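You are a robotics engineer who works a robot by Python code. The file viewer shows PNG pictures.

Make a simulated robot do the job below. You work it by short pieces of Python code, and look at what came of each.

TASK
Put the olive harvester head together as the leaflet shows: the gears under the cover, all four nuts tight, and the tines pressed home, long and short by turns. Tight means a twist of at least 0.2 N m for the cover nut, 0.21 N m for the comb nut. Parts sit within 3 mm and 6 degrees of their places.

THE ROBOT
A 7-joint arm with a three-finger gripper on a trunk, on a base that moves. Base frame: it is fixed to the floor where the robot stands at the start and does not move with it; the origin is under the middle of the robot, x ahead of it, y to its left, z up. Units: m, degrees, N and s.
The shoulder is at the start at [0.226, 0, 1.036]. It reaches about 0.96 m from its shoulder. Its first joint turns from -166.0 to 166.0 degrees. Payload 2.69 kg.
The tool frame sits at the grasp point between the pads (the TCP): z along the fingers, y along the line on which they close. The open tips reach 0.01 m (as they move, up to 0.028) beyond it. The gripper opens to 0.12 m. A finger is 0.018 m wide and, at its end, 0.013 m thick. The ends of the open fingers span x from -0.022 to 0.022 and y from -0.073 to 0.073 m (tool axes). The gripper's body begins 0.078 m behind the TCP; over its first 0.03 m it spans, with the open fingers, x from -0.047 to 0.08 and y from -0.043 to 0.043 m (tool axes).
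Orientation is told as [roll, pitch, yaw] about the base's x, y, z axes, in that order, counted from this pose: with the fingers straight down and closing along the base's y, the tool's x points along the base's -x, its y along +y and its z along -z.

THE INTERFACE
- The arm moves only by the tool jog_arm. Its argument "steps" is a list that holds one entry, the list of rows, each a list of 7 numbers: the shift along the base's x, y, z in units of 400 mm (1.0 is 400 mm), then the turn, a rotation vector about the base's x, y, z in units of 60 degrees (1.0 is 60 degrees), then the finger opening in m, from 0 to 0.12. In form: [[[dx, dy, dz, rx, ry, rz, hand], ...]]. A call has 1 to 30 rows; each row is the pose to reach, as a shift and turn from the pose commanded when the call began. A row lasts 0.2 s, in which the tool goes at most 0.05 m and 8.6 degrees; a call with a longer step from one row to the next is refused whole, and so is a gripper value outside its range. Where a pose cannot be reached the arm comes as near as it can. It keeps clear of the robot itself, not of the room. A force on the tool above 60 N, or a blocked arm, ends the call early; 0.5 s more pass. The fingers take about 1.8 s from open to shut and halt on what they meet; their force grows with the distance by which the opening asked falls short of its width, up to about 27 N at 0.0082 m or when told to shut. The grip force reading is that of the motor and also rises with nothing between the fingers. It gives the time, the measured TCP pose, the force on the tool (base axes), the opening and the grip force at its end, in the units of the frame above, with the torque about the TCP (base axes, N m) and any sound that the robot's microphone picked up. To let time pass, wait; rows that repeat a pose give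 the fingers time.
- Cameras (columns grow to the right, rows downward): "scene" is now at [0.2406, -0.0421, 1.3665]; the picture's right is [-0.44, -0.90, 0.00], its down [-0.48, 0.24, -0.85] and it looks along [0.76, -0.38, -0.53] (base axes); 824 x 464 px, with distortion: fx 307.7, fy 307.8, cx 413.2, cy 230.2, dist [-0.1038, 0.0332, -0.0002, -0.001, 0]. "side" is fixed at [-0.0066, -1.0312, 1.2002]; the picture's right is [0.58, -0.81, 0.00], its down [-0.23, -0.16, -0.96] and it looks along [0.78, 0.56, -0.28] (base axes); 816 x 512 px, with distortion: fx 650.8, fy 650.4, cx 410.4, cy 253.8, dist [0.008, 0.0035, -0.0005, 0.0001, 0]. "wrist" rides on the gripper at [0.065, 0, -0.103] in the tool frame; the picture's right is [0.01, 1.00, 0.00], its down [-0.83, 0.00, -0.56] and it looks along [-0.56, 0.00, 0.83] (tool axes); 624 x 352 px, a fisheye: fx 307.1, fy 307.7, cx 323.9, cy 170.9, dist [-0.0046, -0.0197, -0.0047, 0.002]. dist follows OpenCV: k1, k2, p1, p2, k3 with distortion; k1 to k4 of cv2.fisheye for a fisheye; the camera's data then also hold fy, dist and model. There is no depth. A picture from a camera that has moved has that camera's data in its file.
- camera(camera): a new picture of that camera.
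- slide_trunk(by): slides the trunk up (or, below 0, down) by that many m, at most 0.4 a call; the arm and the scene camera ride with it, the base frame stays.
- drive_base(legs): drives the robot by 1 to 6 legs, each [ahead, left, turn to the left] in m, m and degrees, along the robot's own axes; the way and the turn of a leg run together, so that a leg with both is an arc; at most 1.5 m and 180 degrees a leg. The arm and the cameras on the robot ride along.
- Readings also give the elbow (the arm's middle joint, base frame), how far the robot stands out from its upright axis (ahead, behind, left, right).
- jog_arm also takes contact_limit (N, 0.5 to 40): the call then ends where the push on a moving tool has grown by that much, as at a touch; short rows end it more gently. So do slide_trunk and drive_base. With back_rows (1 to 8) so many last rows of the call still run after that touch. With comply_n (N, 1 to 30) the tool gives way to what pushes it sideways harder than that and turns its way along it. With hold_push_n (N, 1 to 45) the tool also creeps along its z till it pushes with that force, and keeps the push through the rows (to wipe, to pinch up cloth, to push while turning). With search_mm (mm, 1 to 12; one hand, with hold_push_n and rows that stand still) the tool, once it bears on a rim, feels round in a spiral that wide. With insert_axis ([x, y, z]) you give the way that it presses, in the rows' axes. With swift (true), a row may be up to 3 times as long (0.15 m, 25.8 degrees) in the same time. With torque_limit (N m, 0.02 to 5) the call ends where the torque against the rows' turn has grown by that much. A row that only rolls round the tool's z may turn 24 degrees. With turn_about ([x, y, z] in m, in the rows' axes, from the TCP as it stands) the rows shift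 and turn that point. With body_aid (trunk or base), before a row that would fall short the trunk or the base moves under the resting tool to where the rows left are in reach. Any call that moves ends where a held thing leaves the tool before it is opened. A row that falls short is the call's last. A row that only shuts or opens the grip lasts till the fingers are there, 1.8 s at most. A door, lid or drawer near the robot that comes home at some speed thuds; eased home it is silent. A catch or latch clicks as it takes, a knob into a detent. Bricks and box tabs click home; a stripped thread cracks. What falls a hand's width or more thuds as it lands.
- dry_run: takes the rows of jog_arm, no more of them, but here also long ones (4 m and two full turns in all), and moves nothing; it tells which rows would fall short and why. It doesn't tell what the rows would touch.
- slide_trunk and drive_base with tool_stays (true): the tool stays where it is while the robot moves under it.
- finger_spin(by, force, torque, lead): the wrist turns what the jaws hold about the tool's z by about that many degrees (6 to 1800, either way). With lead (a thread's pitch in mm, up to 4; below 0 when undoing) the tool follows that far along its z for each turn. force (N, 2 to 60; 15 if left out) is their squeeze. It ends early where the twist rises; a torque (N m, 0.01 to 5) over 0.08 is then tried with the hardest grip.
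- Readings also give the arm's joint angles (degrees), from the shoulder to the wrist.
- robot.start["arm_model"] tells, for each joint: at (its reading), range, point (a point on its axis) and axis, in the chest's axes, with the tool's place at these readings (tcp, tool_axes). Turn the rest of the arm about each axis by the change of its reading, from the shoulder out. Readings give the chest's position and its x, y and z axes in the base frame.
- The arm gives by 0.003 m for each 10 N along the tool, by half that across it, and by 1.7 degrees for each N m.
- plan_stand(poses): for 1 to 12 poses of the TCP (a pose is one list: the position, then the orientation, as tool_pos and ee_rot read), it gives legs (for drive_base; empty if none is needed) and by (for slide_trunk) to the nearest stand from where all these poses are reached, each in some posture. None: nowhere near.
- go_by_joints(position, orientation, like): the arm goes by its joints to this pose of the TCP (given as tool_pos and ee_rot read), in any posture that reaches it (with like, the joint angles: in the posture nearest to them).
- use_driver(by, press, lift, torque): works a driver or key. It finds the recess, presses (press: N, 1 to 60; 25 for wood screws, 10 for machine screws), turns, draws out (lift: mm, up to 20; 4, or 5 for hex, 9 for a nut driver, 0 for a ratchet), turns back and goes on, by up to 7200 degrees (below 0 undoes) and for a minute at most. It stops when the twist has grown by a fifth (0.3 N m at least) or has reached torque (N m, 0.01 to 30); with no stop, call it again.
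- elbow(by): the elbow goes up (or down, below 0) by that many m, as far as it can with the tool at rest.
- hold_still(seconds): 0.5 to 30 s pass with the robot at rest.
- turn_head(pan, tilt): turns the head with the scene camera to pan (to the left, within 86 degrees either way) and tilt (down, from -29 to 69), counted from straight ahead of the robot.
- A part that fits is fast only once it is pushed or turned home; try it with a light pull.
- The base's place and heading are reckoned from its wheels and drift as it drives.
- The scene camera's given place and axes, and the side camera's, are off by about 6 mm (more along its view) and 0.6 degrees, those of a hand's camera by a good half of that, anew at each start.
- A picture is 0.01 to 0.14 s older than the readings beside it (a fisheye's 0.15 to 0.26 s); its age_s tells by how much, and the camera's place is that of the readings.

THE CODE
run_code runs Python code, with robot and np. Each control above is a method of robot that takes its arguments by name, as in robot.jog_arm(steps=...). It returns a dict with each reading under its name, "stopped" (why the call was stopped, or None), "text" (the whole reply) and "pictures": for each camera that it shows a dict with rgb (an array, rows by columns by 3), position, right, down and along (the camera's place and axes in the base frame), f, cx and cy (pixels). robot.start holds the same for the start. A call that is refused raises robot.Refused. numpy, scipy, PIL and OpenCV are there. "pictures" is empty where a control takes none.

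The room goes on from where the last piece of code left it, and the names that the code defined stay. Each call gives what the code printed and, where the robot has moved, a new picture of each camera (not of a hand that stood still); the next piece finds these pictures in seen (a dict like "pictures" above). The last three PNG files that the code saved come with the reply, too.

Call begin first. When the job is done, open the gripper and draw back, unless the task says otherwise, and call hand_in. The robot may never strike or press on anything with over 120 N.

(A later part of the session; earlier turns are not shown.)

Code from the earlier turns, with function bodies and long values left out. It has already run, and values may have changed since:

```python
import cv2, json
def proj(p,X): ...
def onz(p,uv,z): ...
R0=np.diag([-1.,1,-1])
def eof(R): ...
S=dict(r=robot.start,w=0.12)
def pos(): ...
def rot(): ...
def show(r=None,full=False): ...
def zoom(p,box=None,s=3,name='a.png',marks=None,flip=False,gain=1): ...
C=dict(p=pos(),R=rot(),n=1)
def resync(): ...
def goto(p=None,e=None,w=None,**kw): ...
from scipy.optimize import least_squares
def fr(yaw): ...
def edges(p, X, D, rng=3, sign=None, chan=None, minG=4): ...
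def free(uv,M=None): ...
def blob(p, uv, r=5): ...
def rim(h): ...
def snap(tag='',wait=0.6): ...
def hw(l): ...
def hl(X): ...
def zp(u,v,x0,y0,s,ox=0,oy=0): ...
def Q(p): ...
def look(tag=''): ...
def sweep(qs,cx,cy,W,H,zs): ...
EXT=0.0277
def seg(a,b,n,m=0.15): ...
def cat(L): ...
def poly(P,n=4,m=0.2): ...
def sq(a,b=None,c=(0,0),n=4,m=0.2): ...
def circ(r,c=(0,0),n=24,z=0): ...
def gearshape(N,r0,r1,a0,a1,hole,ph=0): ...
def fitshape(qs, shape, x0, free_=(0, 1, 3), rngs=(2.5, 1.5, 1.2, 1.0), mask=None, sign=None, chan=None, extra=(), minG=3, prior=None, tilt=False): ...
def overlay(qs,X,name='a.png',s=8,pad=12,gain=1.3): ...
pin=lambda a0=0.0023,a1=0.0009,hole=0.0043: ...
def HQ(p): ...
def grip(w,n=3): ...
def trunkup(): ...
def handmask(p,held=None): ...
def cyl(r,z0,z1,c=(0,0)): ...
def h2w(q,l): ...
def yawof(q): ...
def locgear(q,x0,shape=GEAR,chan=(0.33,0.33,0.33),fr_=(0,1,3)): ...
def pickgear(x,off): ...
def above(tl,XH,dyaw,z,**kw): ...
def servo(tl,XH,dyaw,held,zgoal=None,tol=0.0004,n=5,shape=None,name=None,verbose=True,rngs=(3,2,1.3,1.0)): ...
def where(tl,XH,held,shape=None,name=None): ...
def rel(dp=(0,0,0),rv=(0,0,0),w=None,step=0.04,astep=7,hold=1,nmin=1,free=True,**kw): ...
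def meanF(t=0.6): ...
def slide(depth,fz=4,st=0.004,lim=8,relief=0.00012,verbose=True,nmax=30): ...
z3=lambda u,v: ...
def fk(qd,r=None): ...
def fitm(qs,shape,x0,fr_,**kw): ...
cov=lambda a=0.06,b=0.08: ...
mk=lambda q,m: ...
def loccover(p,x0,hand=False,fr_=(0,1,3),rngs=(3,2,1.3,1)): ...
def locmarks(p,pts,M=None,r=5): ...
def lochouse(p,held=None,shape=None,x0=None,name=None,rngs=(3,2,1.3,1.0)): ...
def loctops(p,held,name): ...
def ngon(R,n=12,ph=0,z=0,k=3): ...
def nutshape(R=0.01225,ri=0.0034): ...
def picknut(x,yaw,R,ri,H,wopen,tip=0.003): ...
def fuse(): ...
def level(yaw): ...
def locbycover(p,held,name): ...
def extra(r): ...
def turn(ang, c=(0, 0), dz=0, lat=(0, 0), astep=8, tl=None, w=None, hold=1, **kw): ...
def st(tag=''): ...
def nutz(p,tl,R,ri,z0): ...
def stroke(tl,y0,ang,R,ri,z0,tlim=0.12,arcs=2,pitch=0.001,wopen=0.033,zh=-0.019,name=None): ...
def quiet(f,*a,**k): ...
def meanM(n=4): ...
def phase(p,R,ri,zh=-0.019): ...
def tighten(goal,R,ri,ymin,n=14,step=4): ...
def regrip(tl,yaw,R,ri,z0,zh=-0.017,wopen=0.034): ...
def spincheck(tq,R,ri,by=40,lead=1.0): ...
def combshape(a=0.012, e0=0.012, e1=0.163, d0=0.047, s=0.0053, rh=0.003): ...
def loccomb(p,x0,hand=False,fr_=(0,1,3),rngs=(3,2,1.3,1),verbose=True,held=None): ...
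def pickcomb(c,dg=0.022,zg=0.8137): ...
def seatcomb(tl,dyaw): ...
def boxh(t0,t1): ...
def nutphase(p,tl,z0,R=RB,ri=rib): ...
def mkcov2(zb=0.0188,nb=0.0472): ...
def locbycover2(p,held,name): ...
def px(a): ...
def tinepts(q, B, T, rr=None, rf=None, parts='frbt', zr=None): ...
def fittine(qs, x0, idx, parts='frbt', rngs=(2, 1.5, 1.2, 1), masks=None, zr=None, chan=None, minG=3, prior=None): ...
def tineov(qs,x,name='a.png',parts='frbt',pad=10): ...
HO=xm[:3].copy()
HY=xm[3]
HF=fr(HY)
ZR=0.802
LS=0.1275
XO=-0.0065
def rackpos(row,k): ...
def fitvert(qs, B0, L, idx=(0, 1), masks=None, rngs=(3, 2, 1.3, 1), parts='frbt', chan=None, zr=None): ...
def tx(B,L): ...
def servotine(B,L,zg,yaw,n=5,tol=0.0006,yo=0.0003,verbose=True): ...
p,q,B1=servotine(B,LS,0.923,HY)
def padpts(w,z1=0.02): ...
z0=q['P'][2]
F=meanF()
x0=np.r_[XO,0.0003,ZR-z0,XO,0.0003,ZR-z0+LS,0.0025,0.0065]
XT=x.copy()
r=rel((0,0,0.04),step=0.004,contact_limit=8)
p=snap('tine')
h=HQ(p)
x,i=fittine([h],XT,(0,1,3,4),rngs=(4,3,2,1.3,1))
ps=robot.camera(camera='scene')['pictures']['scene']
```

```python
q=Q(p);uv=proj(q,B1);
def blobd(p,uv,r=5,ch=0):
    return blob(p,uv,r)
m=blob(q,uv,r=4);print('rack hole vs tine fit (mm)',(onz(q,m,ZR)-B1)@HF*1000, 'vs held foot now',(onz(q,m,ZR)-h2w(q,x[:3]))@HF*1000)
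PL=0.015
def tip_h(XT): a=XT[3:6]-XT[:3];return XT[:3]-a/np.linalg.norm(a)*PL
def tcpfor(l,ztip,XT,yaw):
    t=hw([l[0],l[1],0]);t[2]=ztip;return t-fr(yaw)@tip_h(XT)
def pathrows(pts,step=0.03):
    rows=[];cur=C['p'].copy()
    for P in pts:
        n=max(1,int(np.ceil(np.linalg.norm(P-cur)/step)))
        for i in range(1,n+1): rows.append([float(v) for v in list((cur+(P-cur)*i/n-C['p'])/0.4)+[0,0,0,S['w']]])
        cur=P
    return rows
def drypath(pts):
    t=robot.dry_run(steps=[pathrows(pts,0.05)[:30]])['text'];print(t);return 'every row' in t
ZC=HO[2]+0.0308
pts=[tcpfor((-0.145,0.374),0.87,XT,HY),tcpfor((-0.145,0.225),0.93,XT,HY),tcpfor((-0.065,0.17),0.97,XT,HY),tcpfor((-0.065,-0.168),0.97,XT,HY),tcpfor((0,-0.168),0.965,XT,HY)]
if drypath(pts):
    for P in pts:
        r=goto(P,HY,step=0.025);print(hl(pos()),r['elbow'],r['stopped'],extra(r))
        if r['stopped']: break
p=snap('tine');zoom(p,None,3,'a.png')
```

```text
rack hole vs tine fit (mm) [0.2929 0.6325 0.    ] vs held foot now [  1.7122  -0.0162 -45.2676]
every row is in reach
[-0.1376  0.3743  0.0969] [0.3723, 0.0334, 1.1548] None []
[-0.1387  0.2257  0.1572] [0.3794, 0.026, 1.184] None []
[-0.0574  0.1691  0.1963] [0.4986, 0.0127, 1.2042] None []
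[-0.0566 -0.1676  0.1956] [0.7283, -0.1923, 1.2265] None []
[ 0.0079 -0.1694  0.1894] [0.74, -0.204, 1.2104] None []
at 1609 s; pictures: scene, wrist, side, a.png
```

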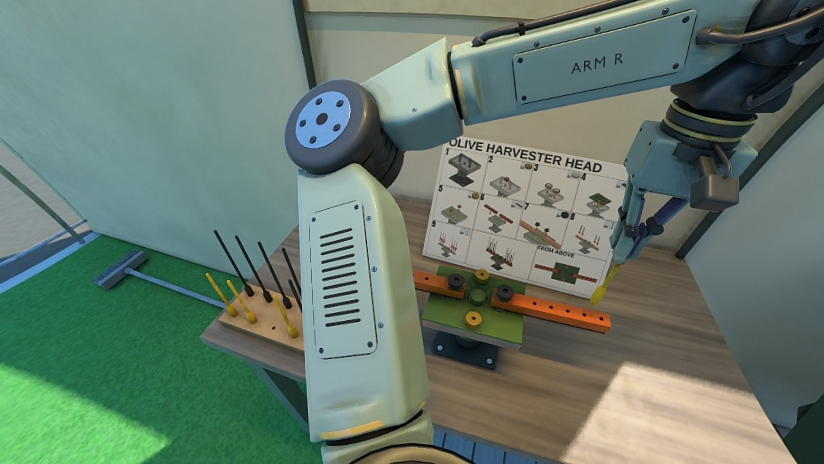

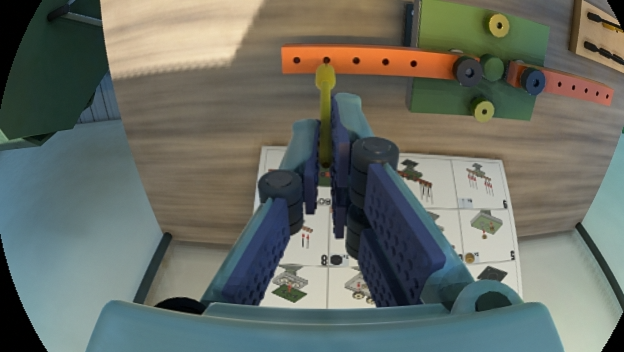

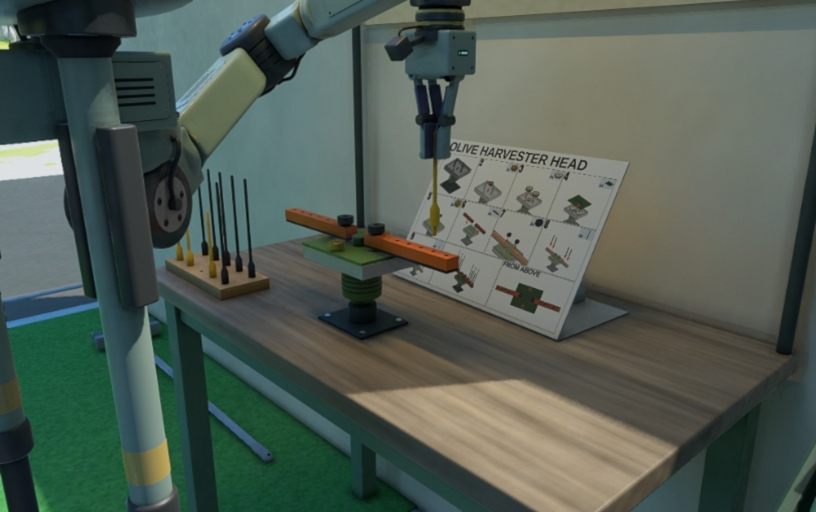

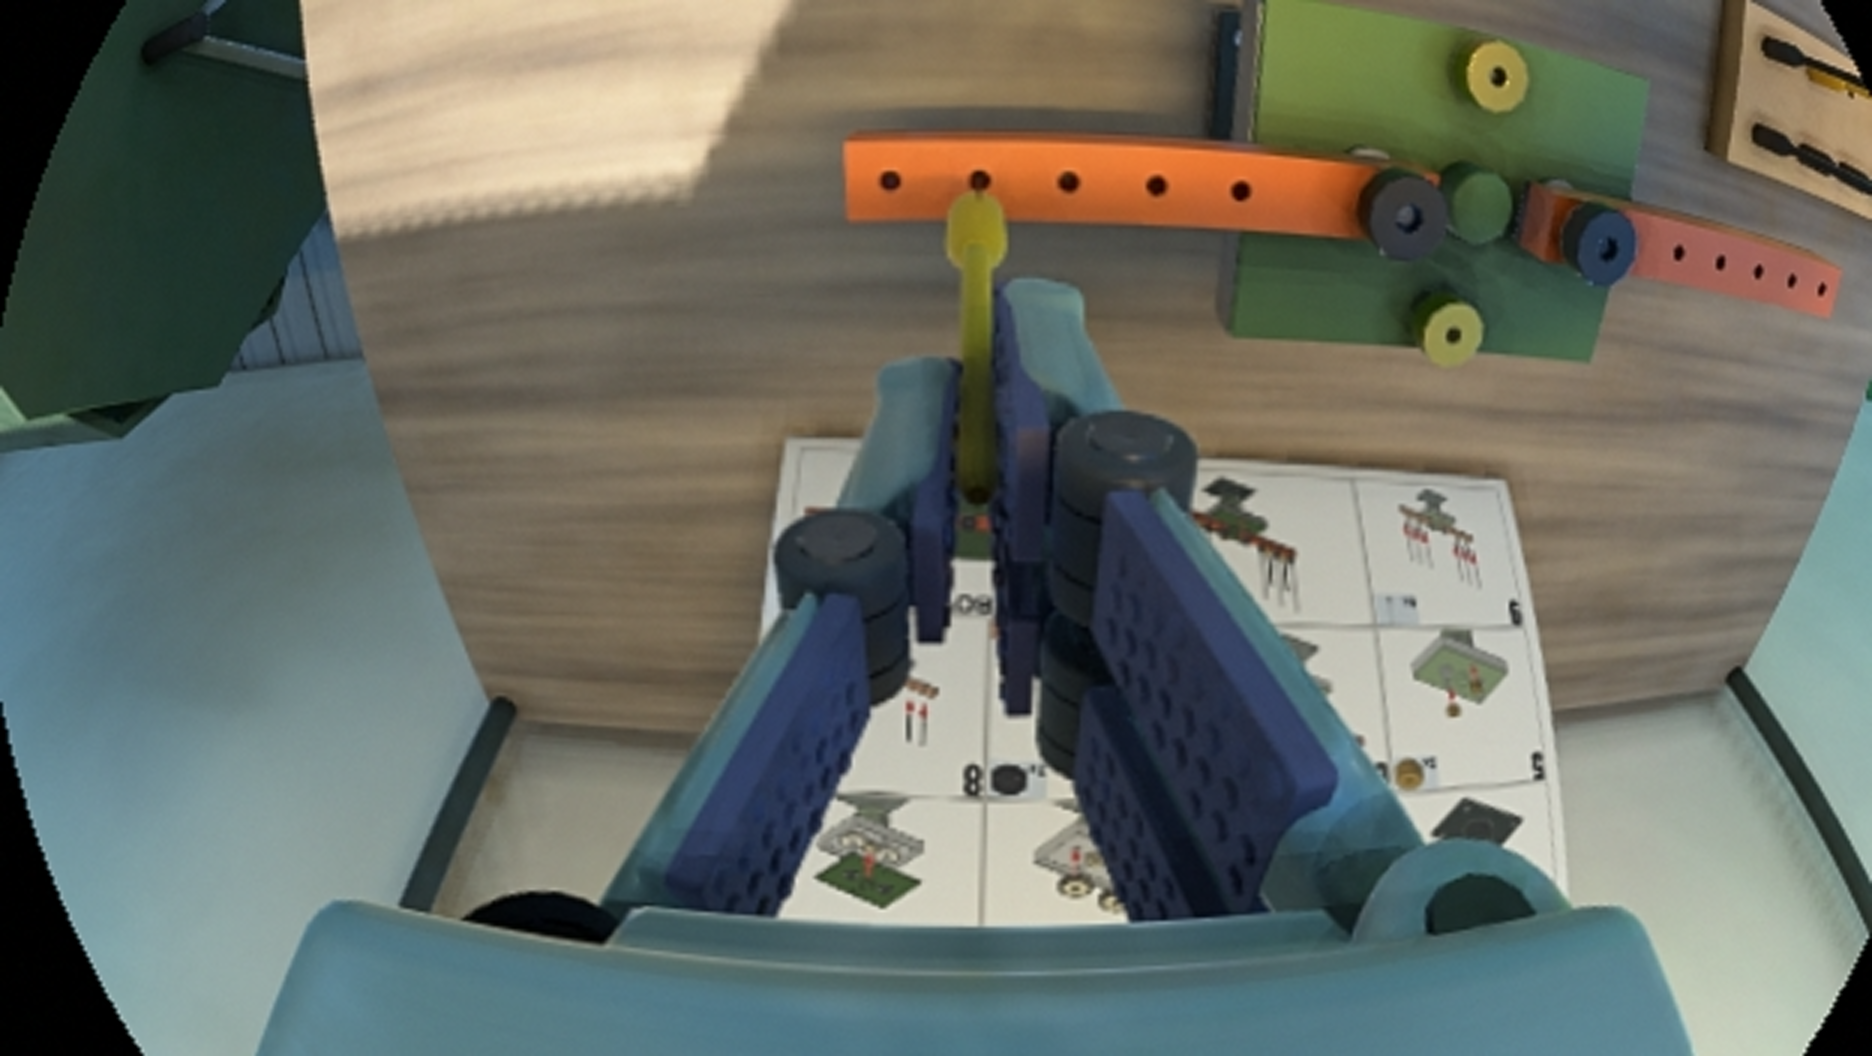

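```python
HT=lambda k:0.05+0.026*(k-1)      # hole k from the shaft
INS={}   # (side,k)->length of inserted tine
def combmodel(side):
    # frame: origin shaft on comb top, +x outward
    s=side  # +1 left,-1 right ; far side (+n) is y=-s
    P=[];D=[]
    for x_ in np.arange(0.024,0.165,0.004):
        P.append((x_,-s*0.012,0));D.append((1,0,0))
    for x_ in np.arange(0.046,0.165,0.004):
        P.append((x_,s*0.012,0));D.append((1,0,0))
    for y_ in np.arange(-0.009,0.0091,0.002): P.append((0.167,y_,0));D.append((0,1,0))
    parts=[(np.array(P,float),np.array(D,float))]
    return parts
def tinehull(B,T,m=0.001):
    a=(T-B)/np.linalg.norm(T-B);ring=circ(1,n=12)[0]
    return [np.vstack([B+ring*(0.0065+m),B+a*0.03+ring*(0.0065+m)]),np.vstack([B+ring*(0.0025+m),T+a*0.003+ring*(0.0025+m)])]
def scenemask(p,q,XT=None,skip=None):
    M=np.zeros((352,624),np.uint8);hs=[]
    for (s,k),L in INS.items():
        if (s,k)==skip: continue
        B=hw([0,s*(0.04+HT(k)),0.0308]);hs+=tinehull(B,B+[0,0,L],0.002)
    if XT is not None:
        hs+=tinehull(h2w(q,XT[:3]),h2w(q,XT[3:6]))+[np.array([h2w(q,tip_h(XT)+d) for d in circ(0.003,n=8)[0]]+[h2w(q,XT[:3])])]
    hs+=[cyl(0.015,0.03,0.047,(0,s*0.04))@HF.T+HO for s in(-1,1)]
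    for P in hs: cv2.fillConvexPoly(M,cv2.convexHull(np.round(proj(q,P)).astype(np.int32)),1)
    return cv2.dilate(M,np.ones((3,3),np.uint8))|handmask(p)
CX={s:np.r_[hw([0,s*0.04,0.0308]),HY+s*90] for s in(-1,1)}
def locholes(p,side,XT=None,fz=False,name=None,verbose=False):
    q=Q(p);M=scenemask(p,q,XT);x0=CX[side].copy()
    sh=combmodel(side)[0]
    x,i=fitshape([q],sh,x0,(0,1,3),mask=lambda q,m:free(m,M),rngs=(4,3,2,1.3,1))
    # add the free holes
    obs=[]
    for k in range(1,6):
        if (side,k) in INS: continue
        c=x[:3]+fr(x[3])@[HT(k),0,0];uv=proj(q,c)
        if not free(proj(q,c+circ(0.0036,n=8)[0]),M).all(): continue
        m=blob(q,uv,r=5)
        if m is not None and np.linalg.norm(m-uv)<3: obs.append((k,m))
    F=fr(x[3]);m_,n_,ok=edges(q,sh[0]@F.T+x[:3],sh[1]@F.T,1.0,None,None,3);ok&=free(m_,M)
    idx=[0,1,2,3] if fz else [0,1,3]
    def f(v):
        y=x.copy();y[idx]=v;F=fr(y[3])
        r=[0.35*((proj(q,sh[0]@F.T+y[:3])-m_)*n_).sum(1)[ok]]
        for k,m in obs: r.append(2*(proj(q,y[:3]+F@[HT(k),0,0])-m))
        return np.concatenate(r)
    s=least_squares(f,x[idx],loss='soft_l1',f_scale=0.3,x_scale=np.array([.001,.001,.001,1])[idx]);y=x.copy();y[idx]=s.x
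    if verbose:
        print('edges only',((x[:3]-CX[side][:3])@HF*1000).round(2),round(x[3]-CX[side][3],2),i['n'],i['med'],'| with holes',((y[:3]-CX[side][:3])@HF*1000).round(2),round(y[3]-CX[side][3],2),[(k,(proj(q,y[:3]+fr(y[3])@[HT(k),0,0])-m).round(2)) for k,m in obs])
    if name:
        X=np.vstack([sh[0][ok]@fr(y[3]).T+y[:3]]+[y[:3]+fr(y[3])@[HT(k),0,0]+circ(0.003,n=8)[0] for k in range(1,6)])
        mk=proj(q,X)
        if XT is not None: h=HQ(p);mk=np.vstack([mk,proj(h,tinepts(h,XT[:3],XT[3:6],parts='fb')[0])])
        uv=proj(q,X);zoom(q,(uv[:,0].min()-10,uv[:,1].min()-15,uv[:,0].max()+10,uv[:,1].max()+30),8,name,marks=mk,gain=1.3)
    return y,q
def heldtine(p,XT,rngs=(2,1.3,1),verbose=False):
    x,i=fittine([HQ(p)],XT,(0,1,3,4),rngs=rngs)
    if verbose: print('held',(x[:6]*1000).round(2),i)
    return x
x=heldtine(p,XT,verbose=True)
y,q=locholes(p,-1,XT,verbose=True,name='a.png');y2,_=locholes(p,-1,XT,fz=True,verbose=True)
hole=y[:3]+fr(y[3])@[HT(4),0,0];print('tip-hole',(h2w(q,tip_h(x))-hole)@HF*1000,'tilt',np.degrees((h2w(q,x[3:6])-h2w(q,x[:3]))@HF/LS)[:2])
```

```text
held [  -7.47    0.22 -120.23   -6.66    0.32    7.27] {'n': [10, 34, 9, 5], 'med': 0.37}
edges only [1.38 0.09 0.  ] -0.13 71 0.1 | with holes [1.34 0.35 0.  ] -0.05 [(1, array([-0.18,  0.04])), (2, array([-0.16, -0.12])), (3, array([ 0.1 , -0.09])), (5, array([ 0.05, -0.06]))]
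edges only [1.38 0.09 0.  ] -0.13 71 0.1 | with holes [1.15 0.29 0.78] -0.05 [(1, array([0.  , 0.05])), (2, array([-0.05, -0.11])), (3, array([ 0.13, -0.09])), (5, array([-0.1 , -0.05]))]
tip-hole [-0.4373 -1.0068 23.7982] tilt [ 0.1898 -0.107 ]
at 1609 s; pictures: a.png
```

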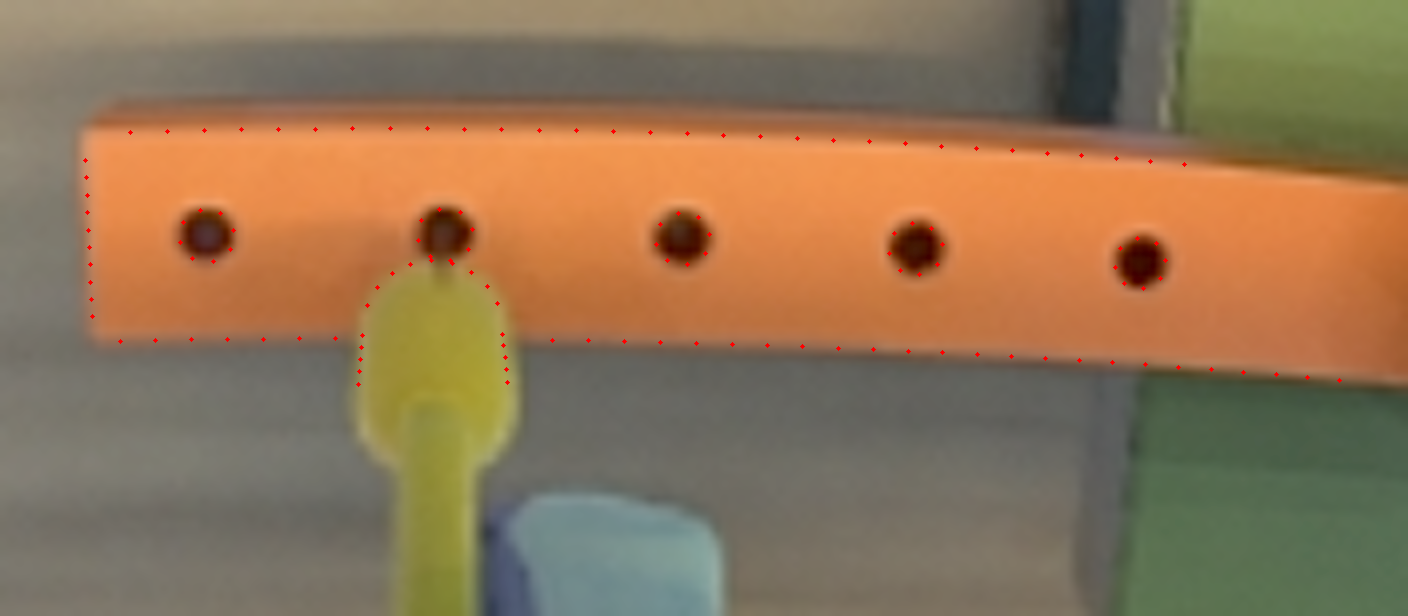

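```python
def servohole(side,k,XT,dz,tol=0.0004,n=6,name=None,refit=False):
    for it in range(n):
        p=snap('hole');y,q=locholes(p,side,XT,name=name)
        hole=y[:3]+fr(y[3])@[HT(k),0,0];e=hole+[0,0,dz]-h2w(q,tip_h(XT))
        x=heldtine(p,XT)
        print('err',(e@HF*1000).round(2),'comb',((y[:3]-CX[side][:3])@HF*1000).round(1)[:2],round(y[3]-CX[side][3],2),'foot in hand',((x[:2]-XT[:2])*1000).round(2),'rp',eof(q['R'])[:2].round(2))
        if (np.hypot(*e[:2])<tol and abs(e[2])<0.0012) or it==n-1: break
        if abs(e[2])<0.0012: e[2]=0
        if np.hypot(*e[:2])<0.0025: e[:2]*=0.65
        rel(e,step=0.005,free=False)
    return p,e
XT=np.r_[-0.0067,0.00005,-0.12023,-0.0067,0.0003,0.00727,0.0025,0.0069]
p,e=servohole(-1,4,XT,0.008,tol=0.0008,n=3)
p,e=servohole(-1,4,XT,0.003,name='a.png')
def down(n,st=0.0015,lim=3,fz=2.5):
    for k in range(n):
        r=rel((0,0,-st),step=0.001,contact_limit=lim,free=False,hold=2);ex=extra(r);F=np.array(r.get('mean force',r['contact_force'])) if not r['stopped'] else meanF()
        print('tip depth',round((ZC-(pos()[2]+tip_h(XT)[2]))*1000,1),'F',(F@HF).round(1),ex)
        if r['stopped'] or F[2]>fz: break
    return F
F=down(6)
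p=snap('hole');x=heldtine(p,XT,verbose=True);y,q=locholes(p,-1,XT,name='b.png');print((h2w(q,tip_h(x))-(y[:3]+fr(y[3])@[HT(4),0,0]))@HF*1000)
```

```text
err [ -0.34   1.2  -15.8 ] comb [1.4 0.4] -0.03 foot in hand [-0.22  0.12] rp [ 0.15 -0.17]
err [-0.04 -0.17 -2.78] comb [-0.3  0.1] -0.02 foot in hand [-0.07  0.15] rp [ 0.05 -0.15]
err [-0.   -0.15  0.06] comb [0.1 0.5] 0.12 foot in hand [0.03 0.19] rp [ 0.09 -0.17]
err [ 0.   -0.1  -4.99] comb [0.1 0.6] 0.12 foot in hand [0.06 0.16] rp [ 0.09 -0.17]
err [ 0.24 -1.08  0.17] comb [ 0.1 -0.1] -0.05 foot in hand [0.04 0.13] rp [ 0.08 -0.16]
err [ 0.1  -0.03 -0.6 ] comb [0.5 0.8] -0.03 foot in hand [0.1  0.16] rp [ 0.11 -0.17]
tip depth -0.7 F [-0.2  0.3 -0.2] []
tip depth 0.3 F [0.2 0.1 0.1] []
tip depth 1.7 F [-0.3  0.1 -0.1] []
tip depth 3.5 F [-0.8  0.3  0.9] []
tip depth 4.2 F [-0.2 -0.6  1.6] []
tip depth 3.8 F [ 0.2 -0.4 -0.2] ["stopped in row 3: the force on the tool changed by as much as was asked; the commanded pose now lies on the row's line, as far along as the tool got"]
held [  -7.33    0.22 -120.23   -6.41    0.24    7.27] {'n': [10, 34, 9, 5], 'med': 0.35}
[-0.4063  0.0405 -3.9984]
at 1623 s; pictures: scene, wrist, side, a.png, b.png
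```

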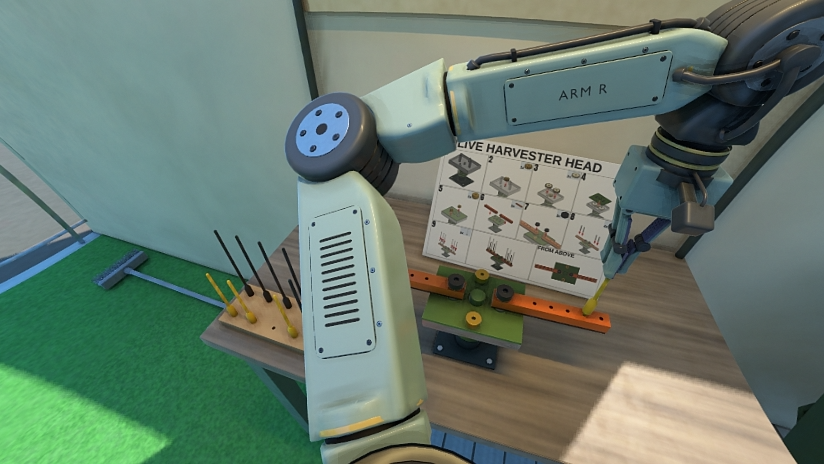

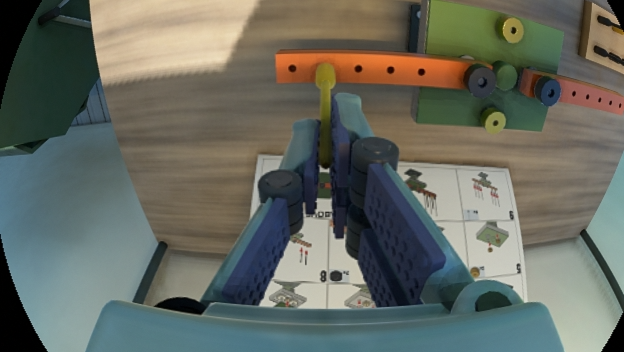

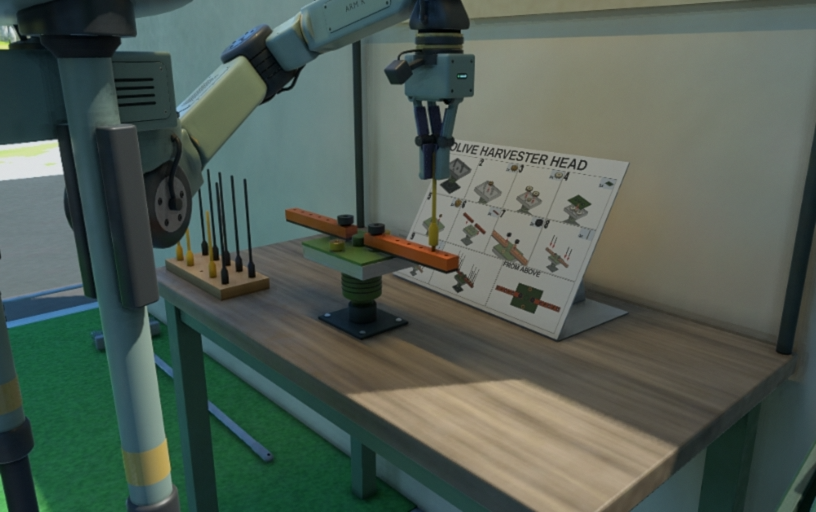

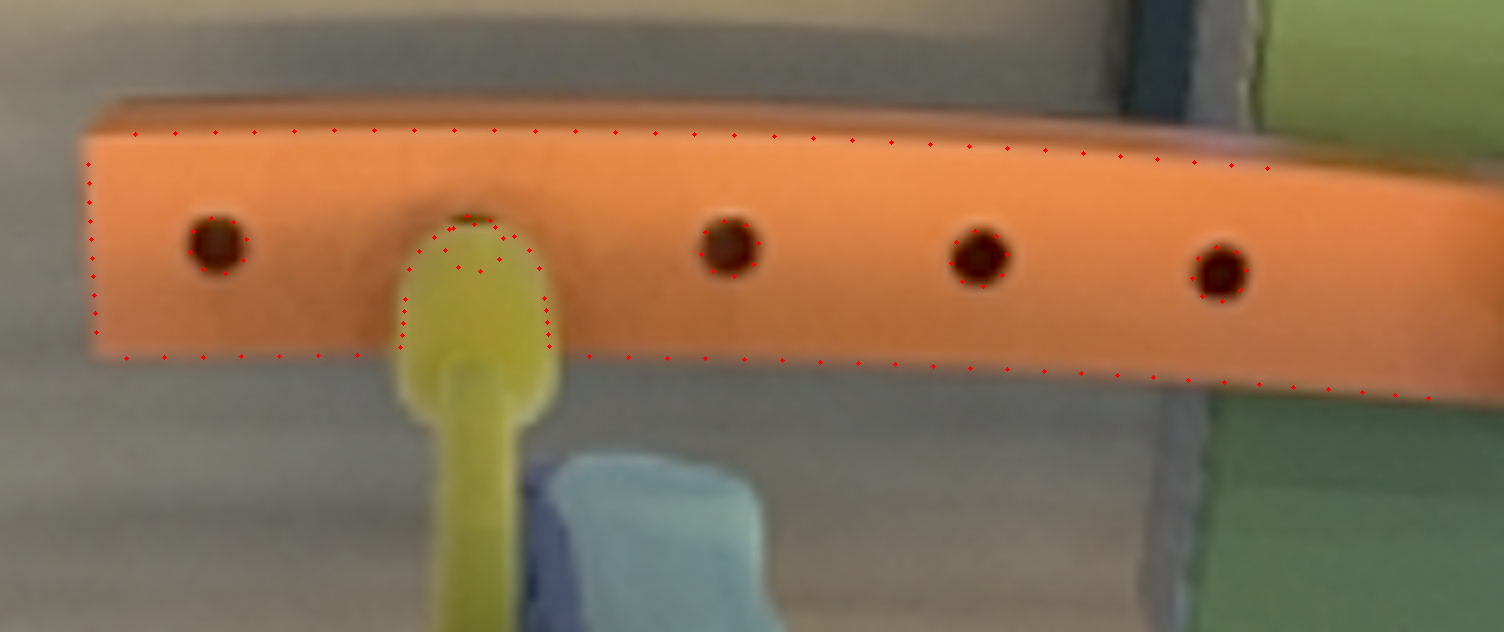

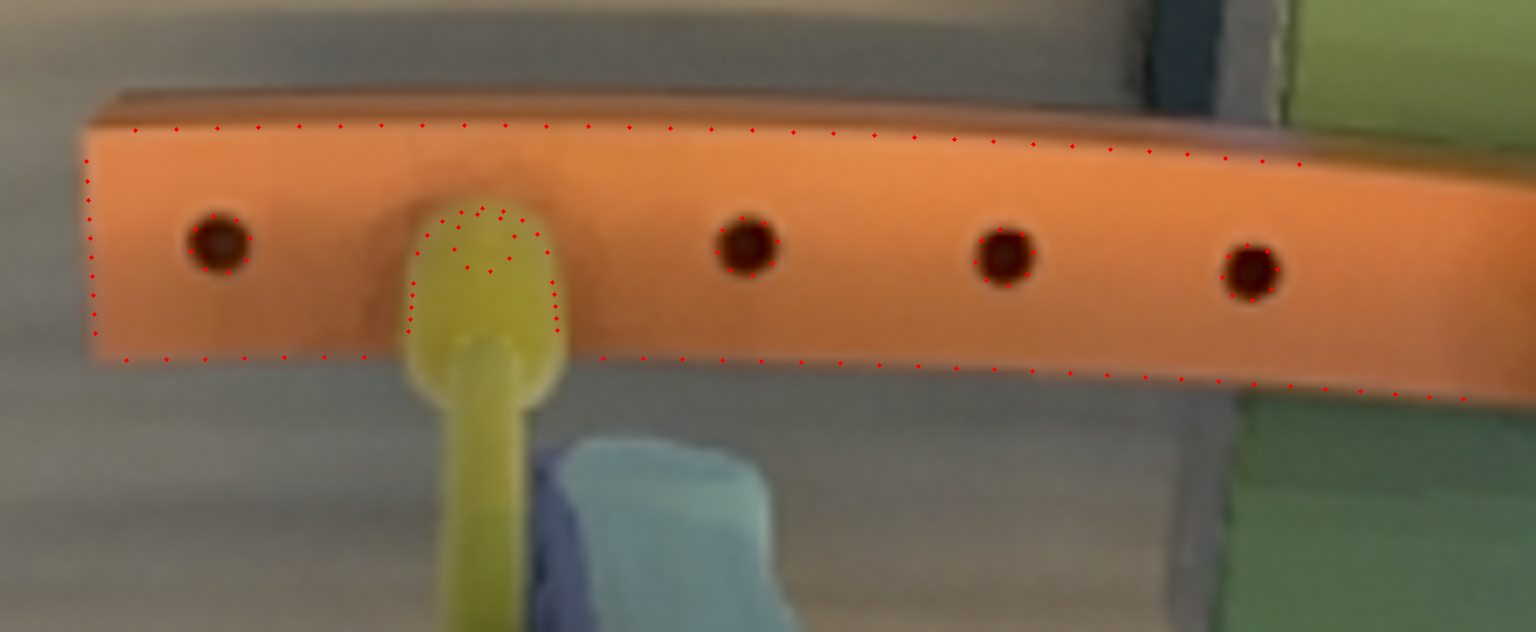

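```python
def press(n,st=0.001,fmax=12,lim=10):
    for k in range(n):
        r=rel((0,0,-st),step=0.001,contact_limit=lim,free=False,hold=2);ex=extra(r);F=np.array(r.get('mean force',r['contact_force'])) if not r['stopped'] else meanF()
        print('tip depth',round((ZC-(pos()[2]+tip_h(XT)[2]))*1000,1),'cmd',round((ZC-(C['p'][2]+tip_h(XT)[2]))*1000,1),'F',(F@HF).round(1),'w',r['width'],[e_[:60] for e_ in ex])
        if F[2]>fmax: break
    return F
F=press(7)
p=snap('hole');x=heldtine(p,XT,verbose=True);y,q=locholes(p,-1,XT,name='b.png');print((h2w(q,tip_h(x))-(y[:3]+fr(y[3])@[HT(4),0,0]))@HF*1000)
ps=robot.camera(camera='side')['pictures']['side'];zoom(ps,(390,200,480,290),10,'c.png',gain=1.5)
```

```text
tip depth 3.8 cmd 4.8 F [0.4 0.6 2.5] w 0.0057 []
tip depth 5.4 cmd 5.8 F [0.3 0.2 3.8] w 0.0057 []
tip depth 6.9 cmd 6.8 F [0.4 0.1 2.9] w 0.0057 []
tip depth 8.2 cmd 7.8 F [-0.3 -0.5  3. ] w 0.0057 []
tip depth 9.4 cmd 8.8 F [-0.   0.8  2.4] w 0.0057 []
tip depth 10.5 cmd 9.8 F [ 0.2 -0.5  5.3] w 0.0057 []
tip depth 9.9 cmd 10.8 F [-0.5  0.4  6.6] w 0.0057 []
held [  -7.61    0.3  -120.23   -6.32    0.17    7.27] {'n': [10, 34, 9, 5], 'med': 0.34}
[-0.1294  0.1385 -9.8484]
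at 1629 s; pictures: scene, wrist, side, b.png, c.png
```

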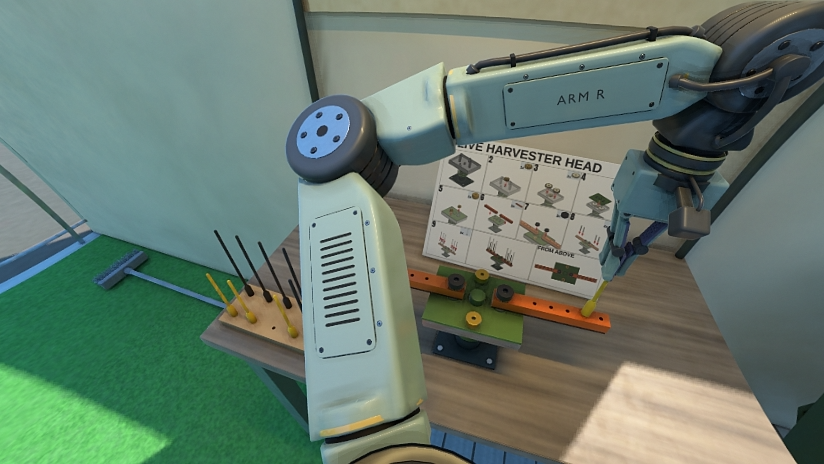

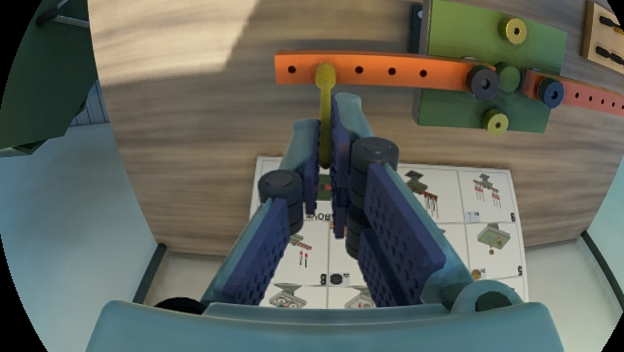

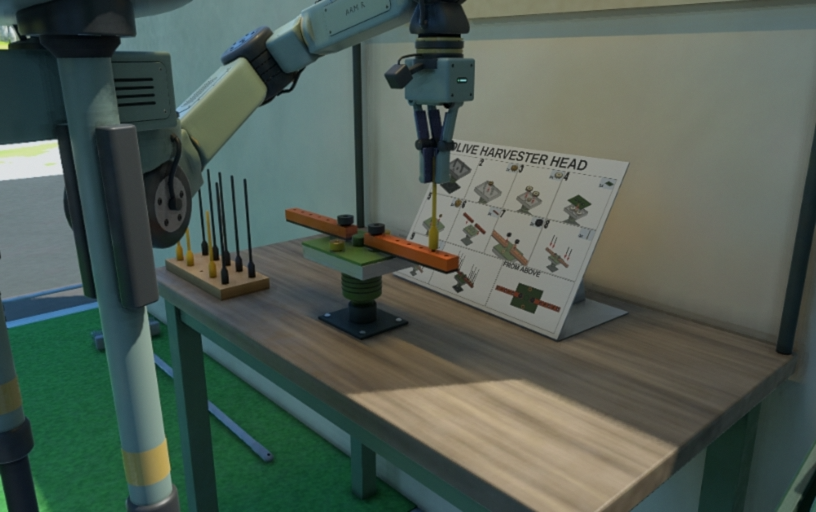

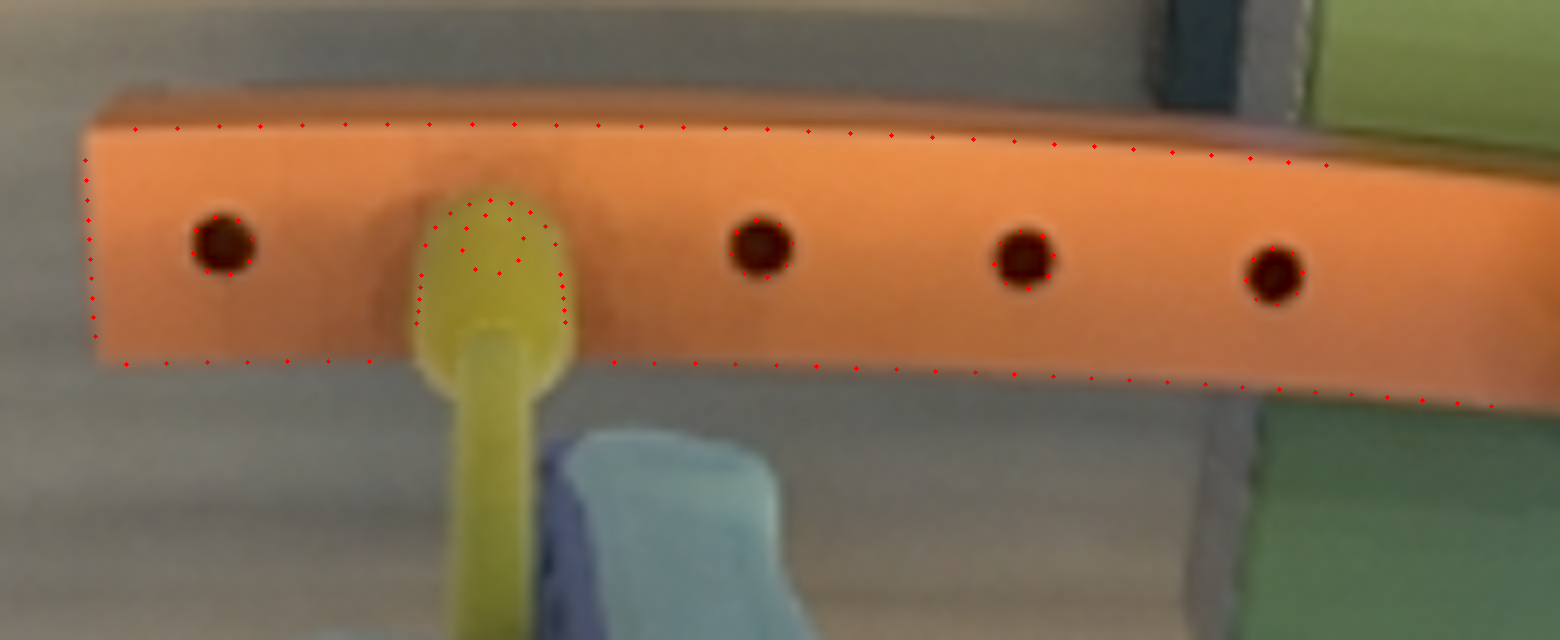

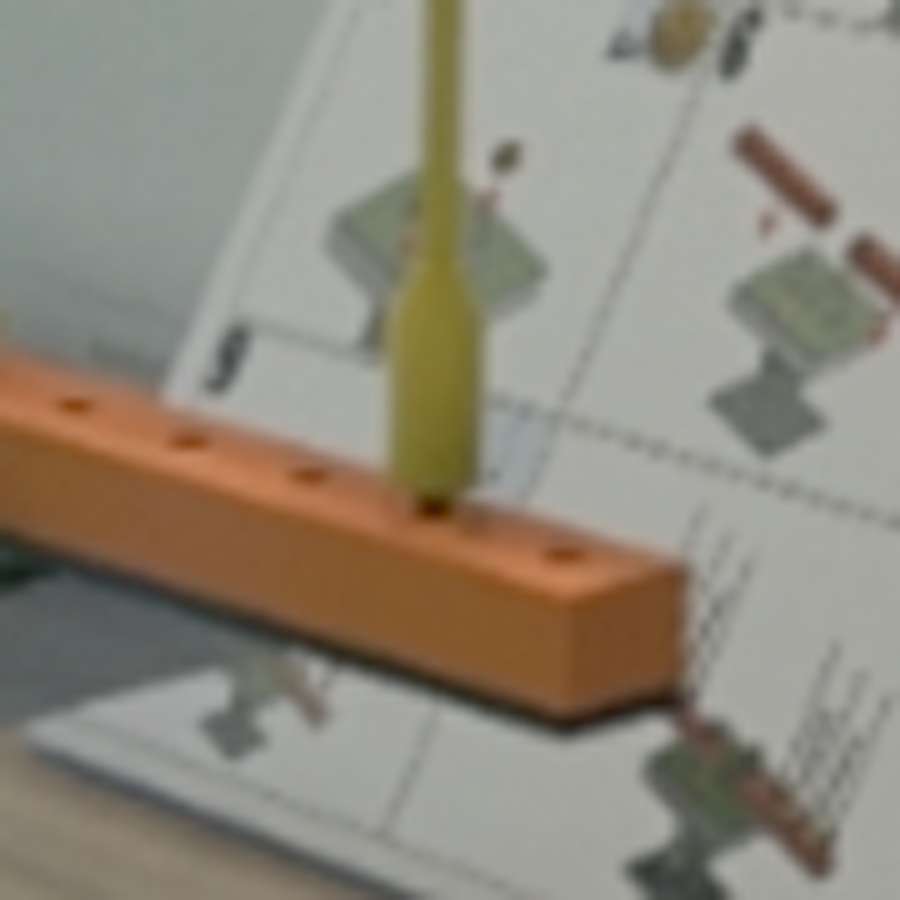

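```python
F=press(10,fmax=19,lim=15)
p=snap('hole');x=heldtine(p,XT,verbose=True);y,q=locholes(p,-1,XT,name='b.png');print((h2w(q,tip_h(x))-(y[:3]+fr(y[3])@[HT(4),0,0]))@HF*1000)
ps=robot.camera(camera='side')['pictures']['side'];zoom(ps,(390,200,480,290),10,'c.png',gain=1.5)
```

```text
tip depth 10.1 cmd 11.8 F [-0.5  0.3  7.6] w 0.0057 []
tip depth 10.1 cmd 12.8 F [0.3 0.  8.2] w 0.0057 []
tip depth 10.5 cmd 13.8 F [ 0.4 -0.1  9.5] w 0.0057 []
tip depth 11.2 cmd 14.8 F [ 0.6 -0.  11.4] w 0.0057 []
tip depth 14.6 cmd 15.8 F [0.4 0.2 9.1] w 0.0057 ['heard: snap']
tip depth 15.1 cmd 16.8 F [-0.3  0.5  9.1] w 0.0057 []
tip depth 15.2 cmd 17.8 F [ 0.1 -0.5  8.8] w 0.0057 []
tip depth 15.6 cmd 18.8 F [-0.5 -0.6 11.5] w 0.0057 []
tip depth 15.6 cmd 19.8 F [ 0.3 -1.1 12.4] w 0.0057 []
tip depth 15.6 cmd 20.8 F [-0.1 -0.4 15. ] w 0.0057 []
held [  -6.98   -0.11 -120.23   -6.47    0.28    7.27] {'n': [10, 34, 9, 5], 'med': 0.32}
[ -0.0366   0.1314 -15.5746]
at 1638 s; pictures: scene, wrist, side, b.png, c.png
```

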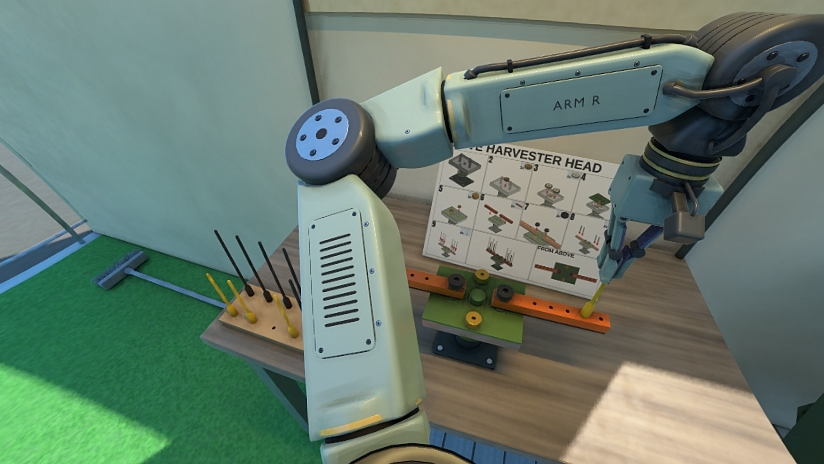

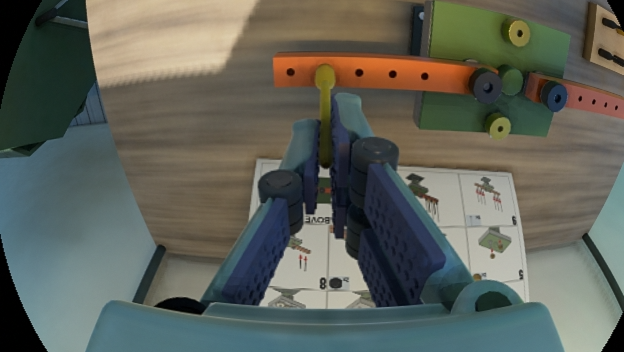

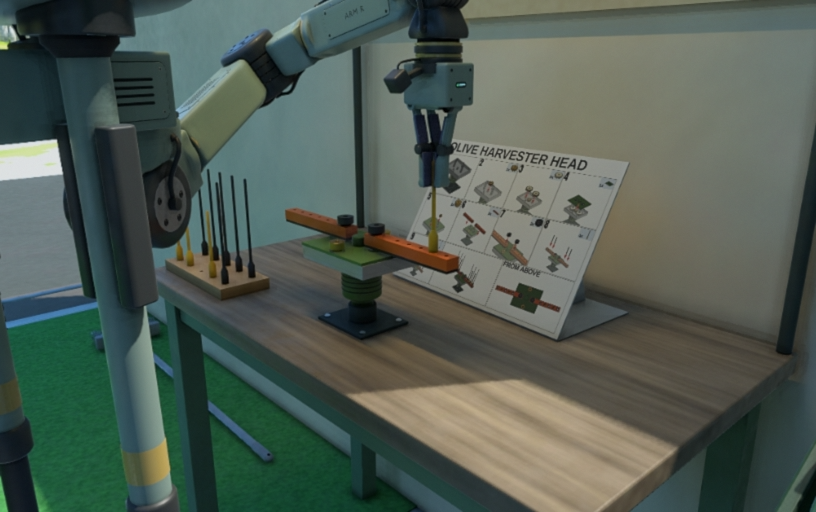

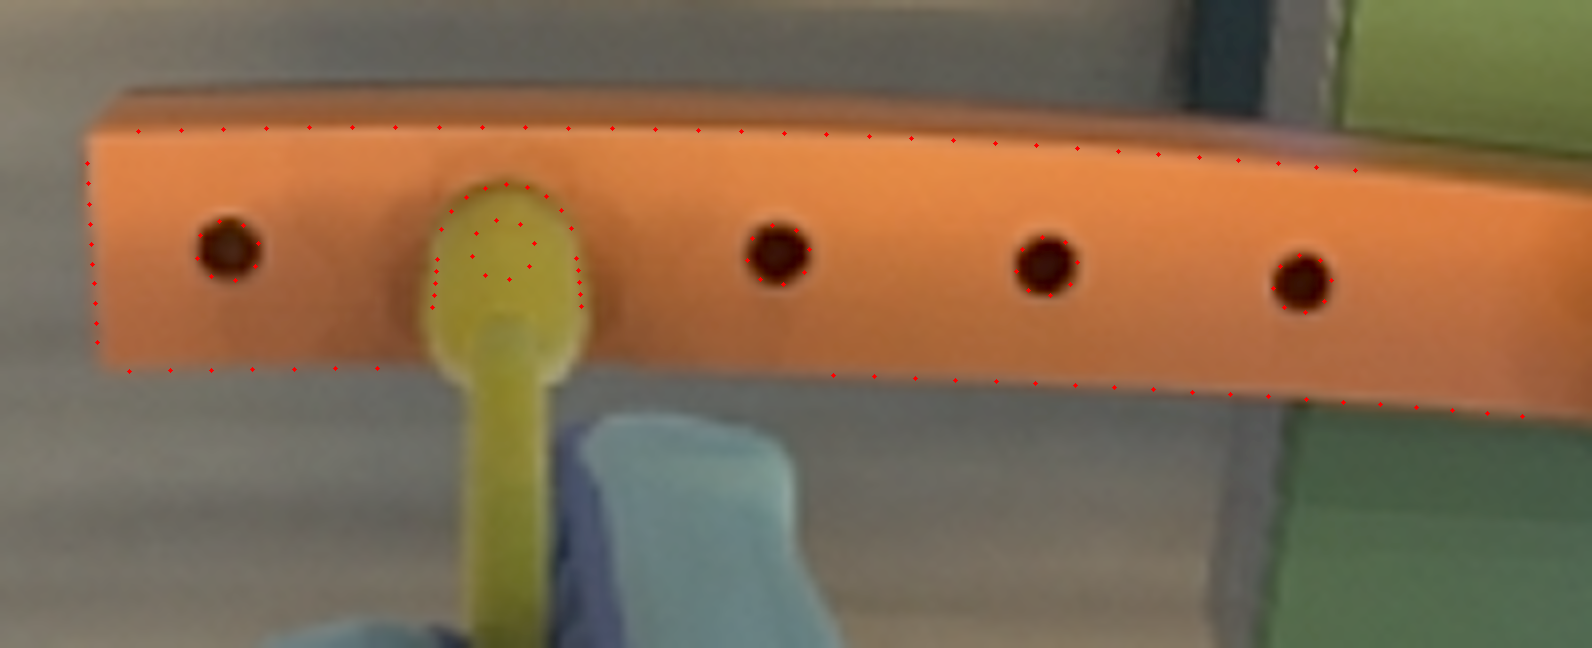

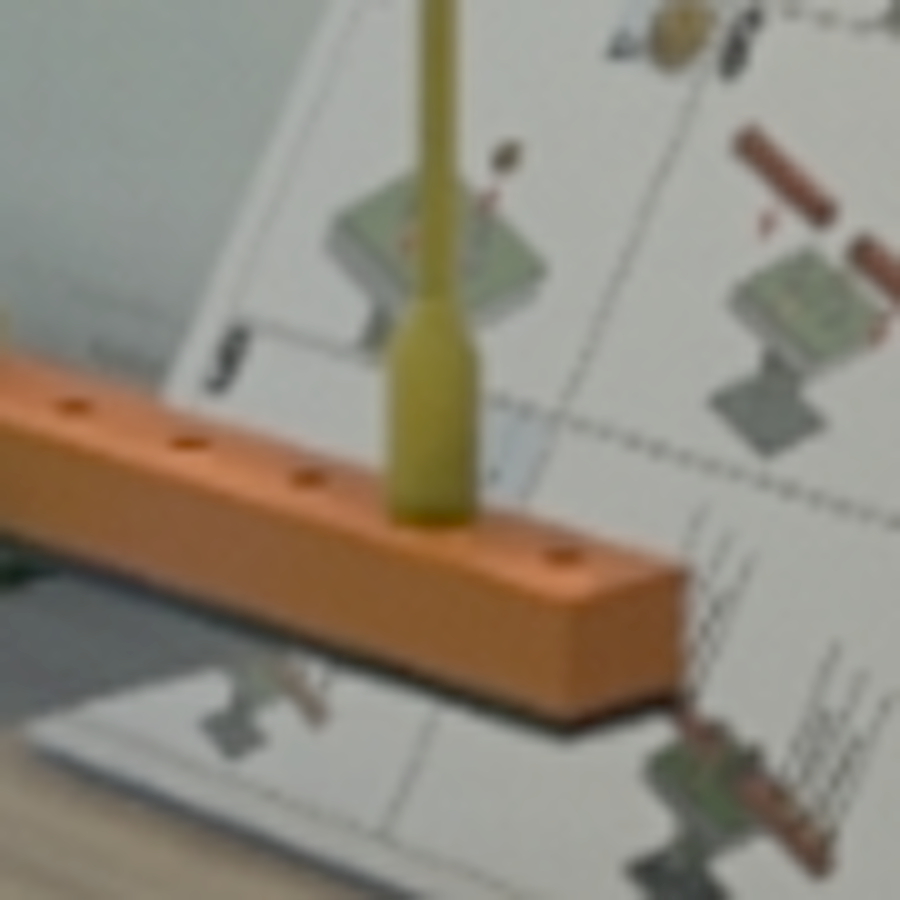

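```python
def depth(): return round((ZC-(pos()[2]+tip_h(XT)[2]))*1000,1)
def pulltest(fp=-2.5,n=9):
    F=meanF()
    for k in range(n):
        st_=float(np.clip((F[2]-fp+1)*0.00022,0.0005,0.003))
        r=rel((0,0,st_),step=0.001,free=False,hold=2);F=np.array(r['mean force']);print(' up: depth',depth(),'Fz',F[2],extra(r))
        if F[2]<fp or depth()<12.5: break
    ok=F[2]<fp and depth()>12.5
    rel((0,0,F[2]*0.0003),free=False,hold=1)
    return ok
ok=pulltest();print('fast',ok)
if ok:
    grip(0.02,2);resync();INS[(-1,4)]=LS
    p=snap('rel');q=Q(p)
    show(rel((0,0,0.055),step=0.015))
    p=snap('rel');y,q=locholes(p,-1,None,verbose=True,name='b.png')
    B=y[:3]+fr(y[3])@[HT(4),0,0];x,i=fittine([q],tx(B,LS),(0,1,3,4),masks=[handmask(p)]);print('foot',(x[:3]-B)@HF*1000,'top',(x[3:6]-B)@HF*1000,i)
```

```text
up: depth 15.4 Fz 7.53 []
 up: depth 13.7 Fz 3.17 []
 up: depth 13.5 Fz 0.8 []
 up: depth 15.7 Fz -0.35 []
 up: depth 14.0 Fz -2.02 []
 up: depth 14.0 Fz -2.66 []
fast True
t 1646.9 pos [0.7467, -0.5454, 1.1149] rot [0.0, -0.1, -12.5] F [-0.2, -0.3, -0.4] M [-0.01, -0.02, 0.01] w 0.0201 g 0.1 stop None q [-16.5, 116.9, 60.3, 102.3, -124.5, -109.7, -81.3]
   > joints allow a turn about the tool's z of: [250.0, -90.0]
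edges only [0.83 0.56 0.  ] 0.07 71 0.1 | with holes [0.7  0.75 0.  ] 0.19 [(1, array([-0.03,  0.03])), (2, array([-0.04, -0.04])), (3, array([ 0.09, -0.06])), (5, array([-0.09, -0.09]))]
foot [-0.9115 -0.0428  0.    ] top [ -0.4118  -0.4952 127.5   ] {'n': [10, 34, 9, 5], 'med': 0.35}
at 1647 s; pictures: scene, wrist, side, b.png
```

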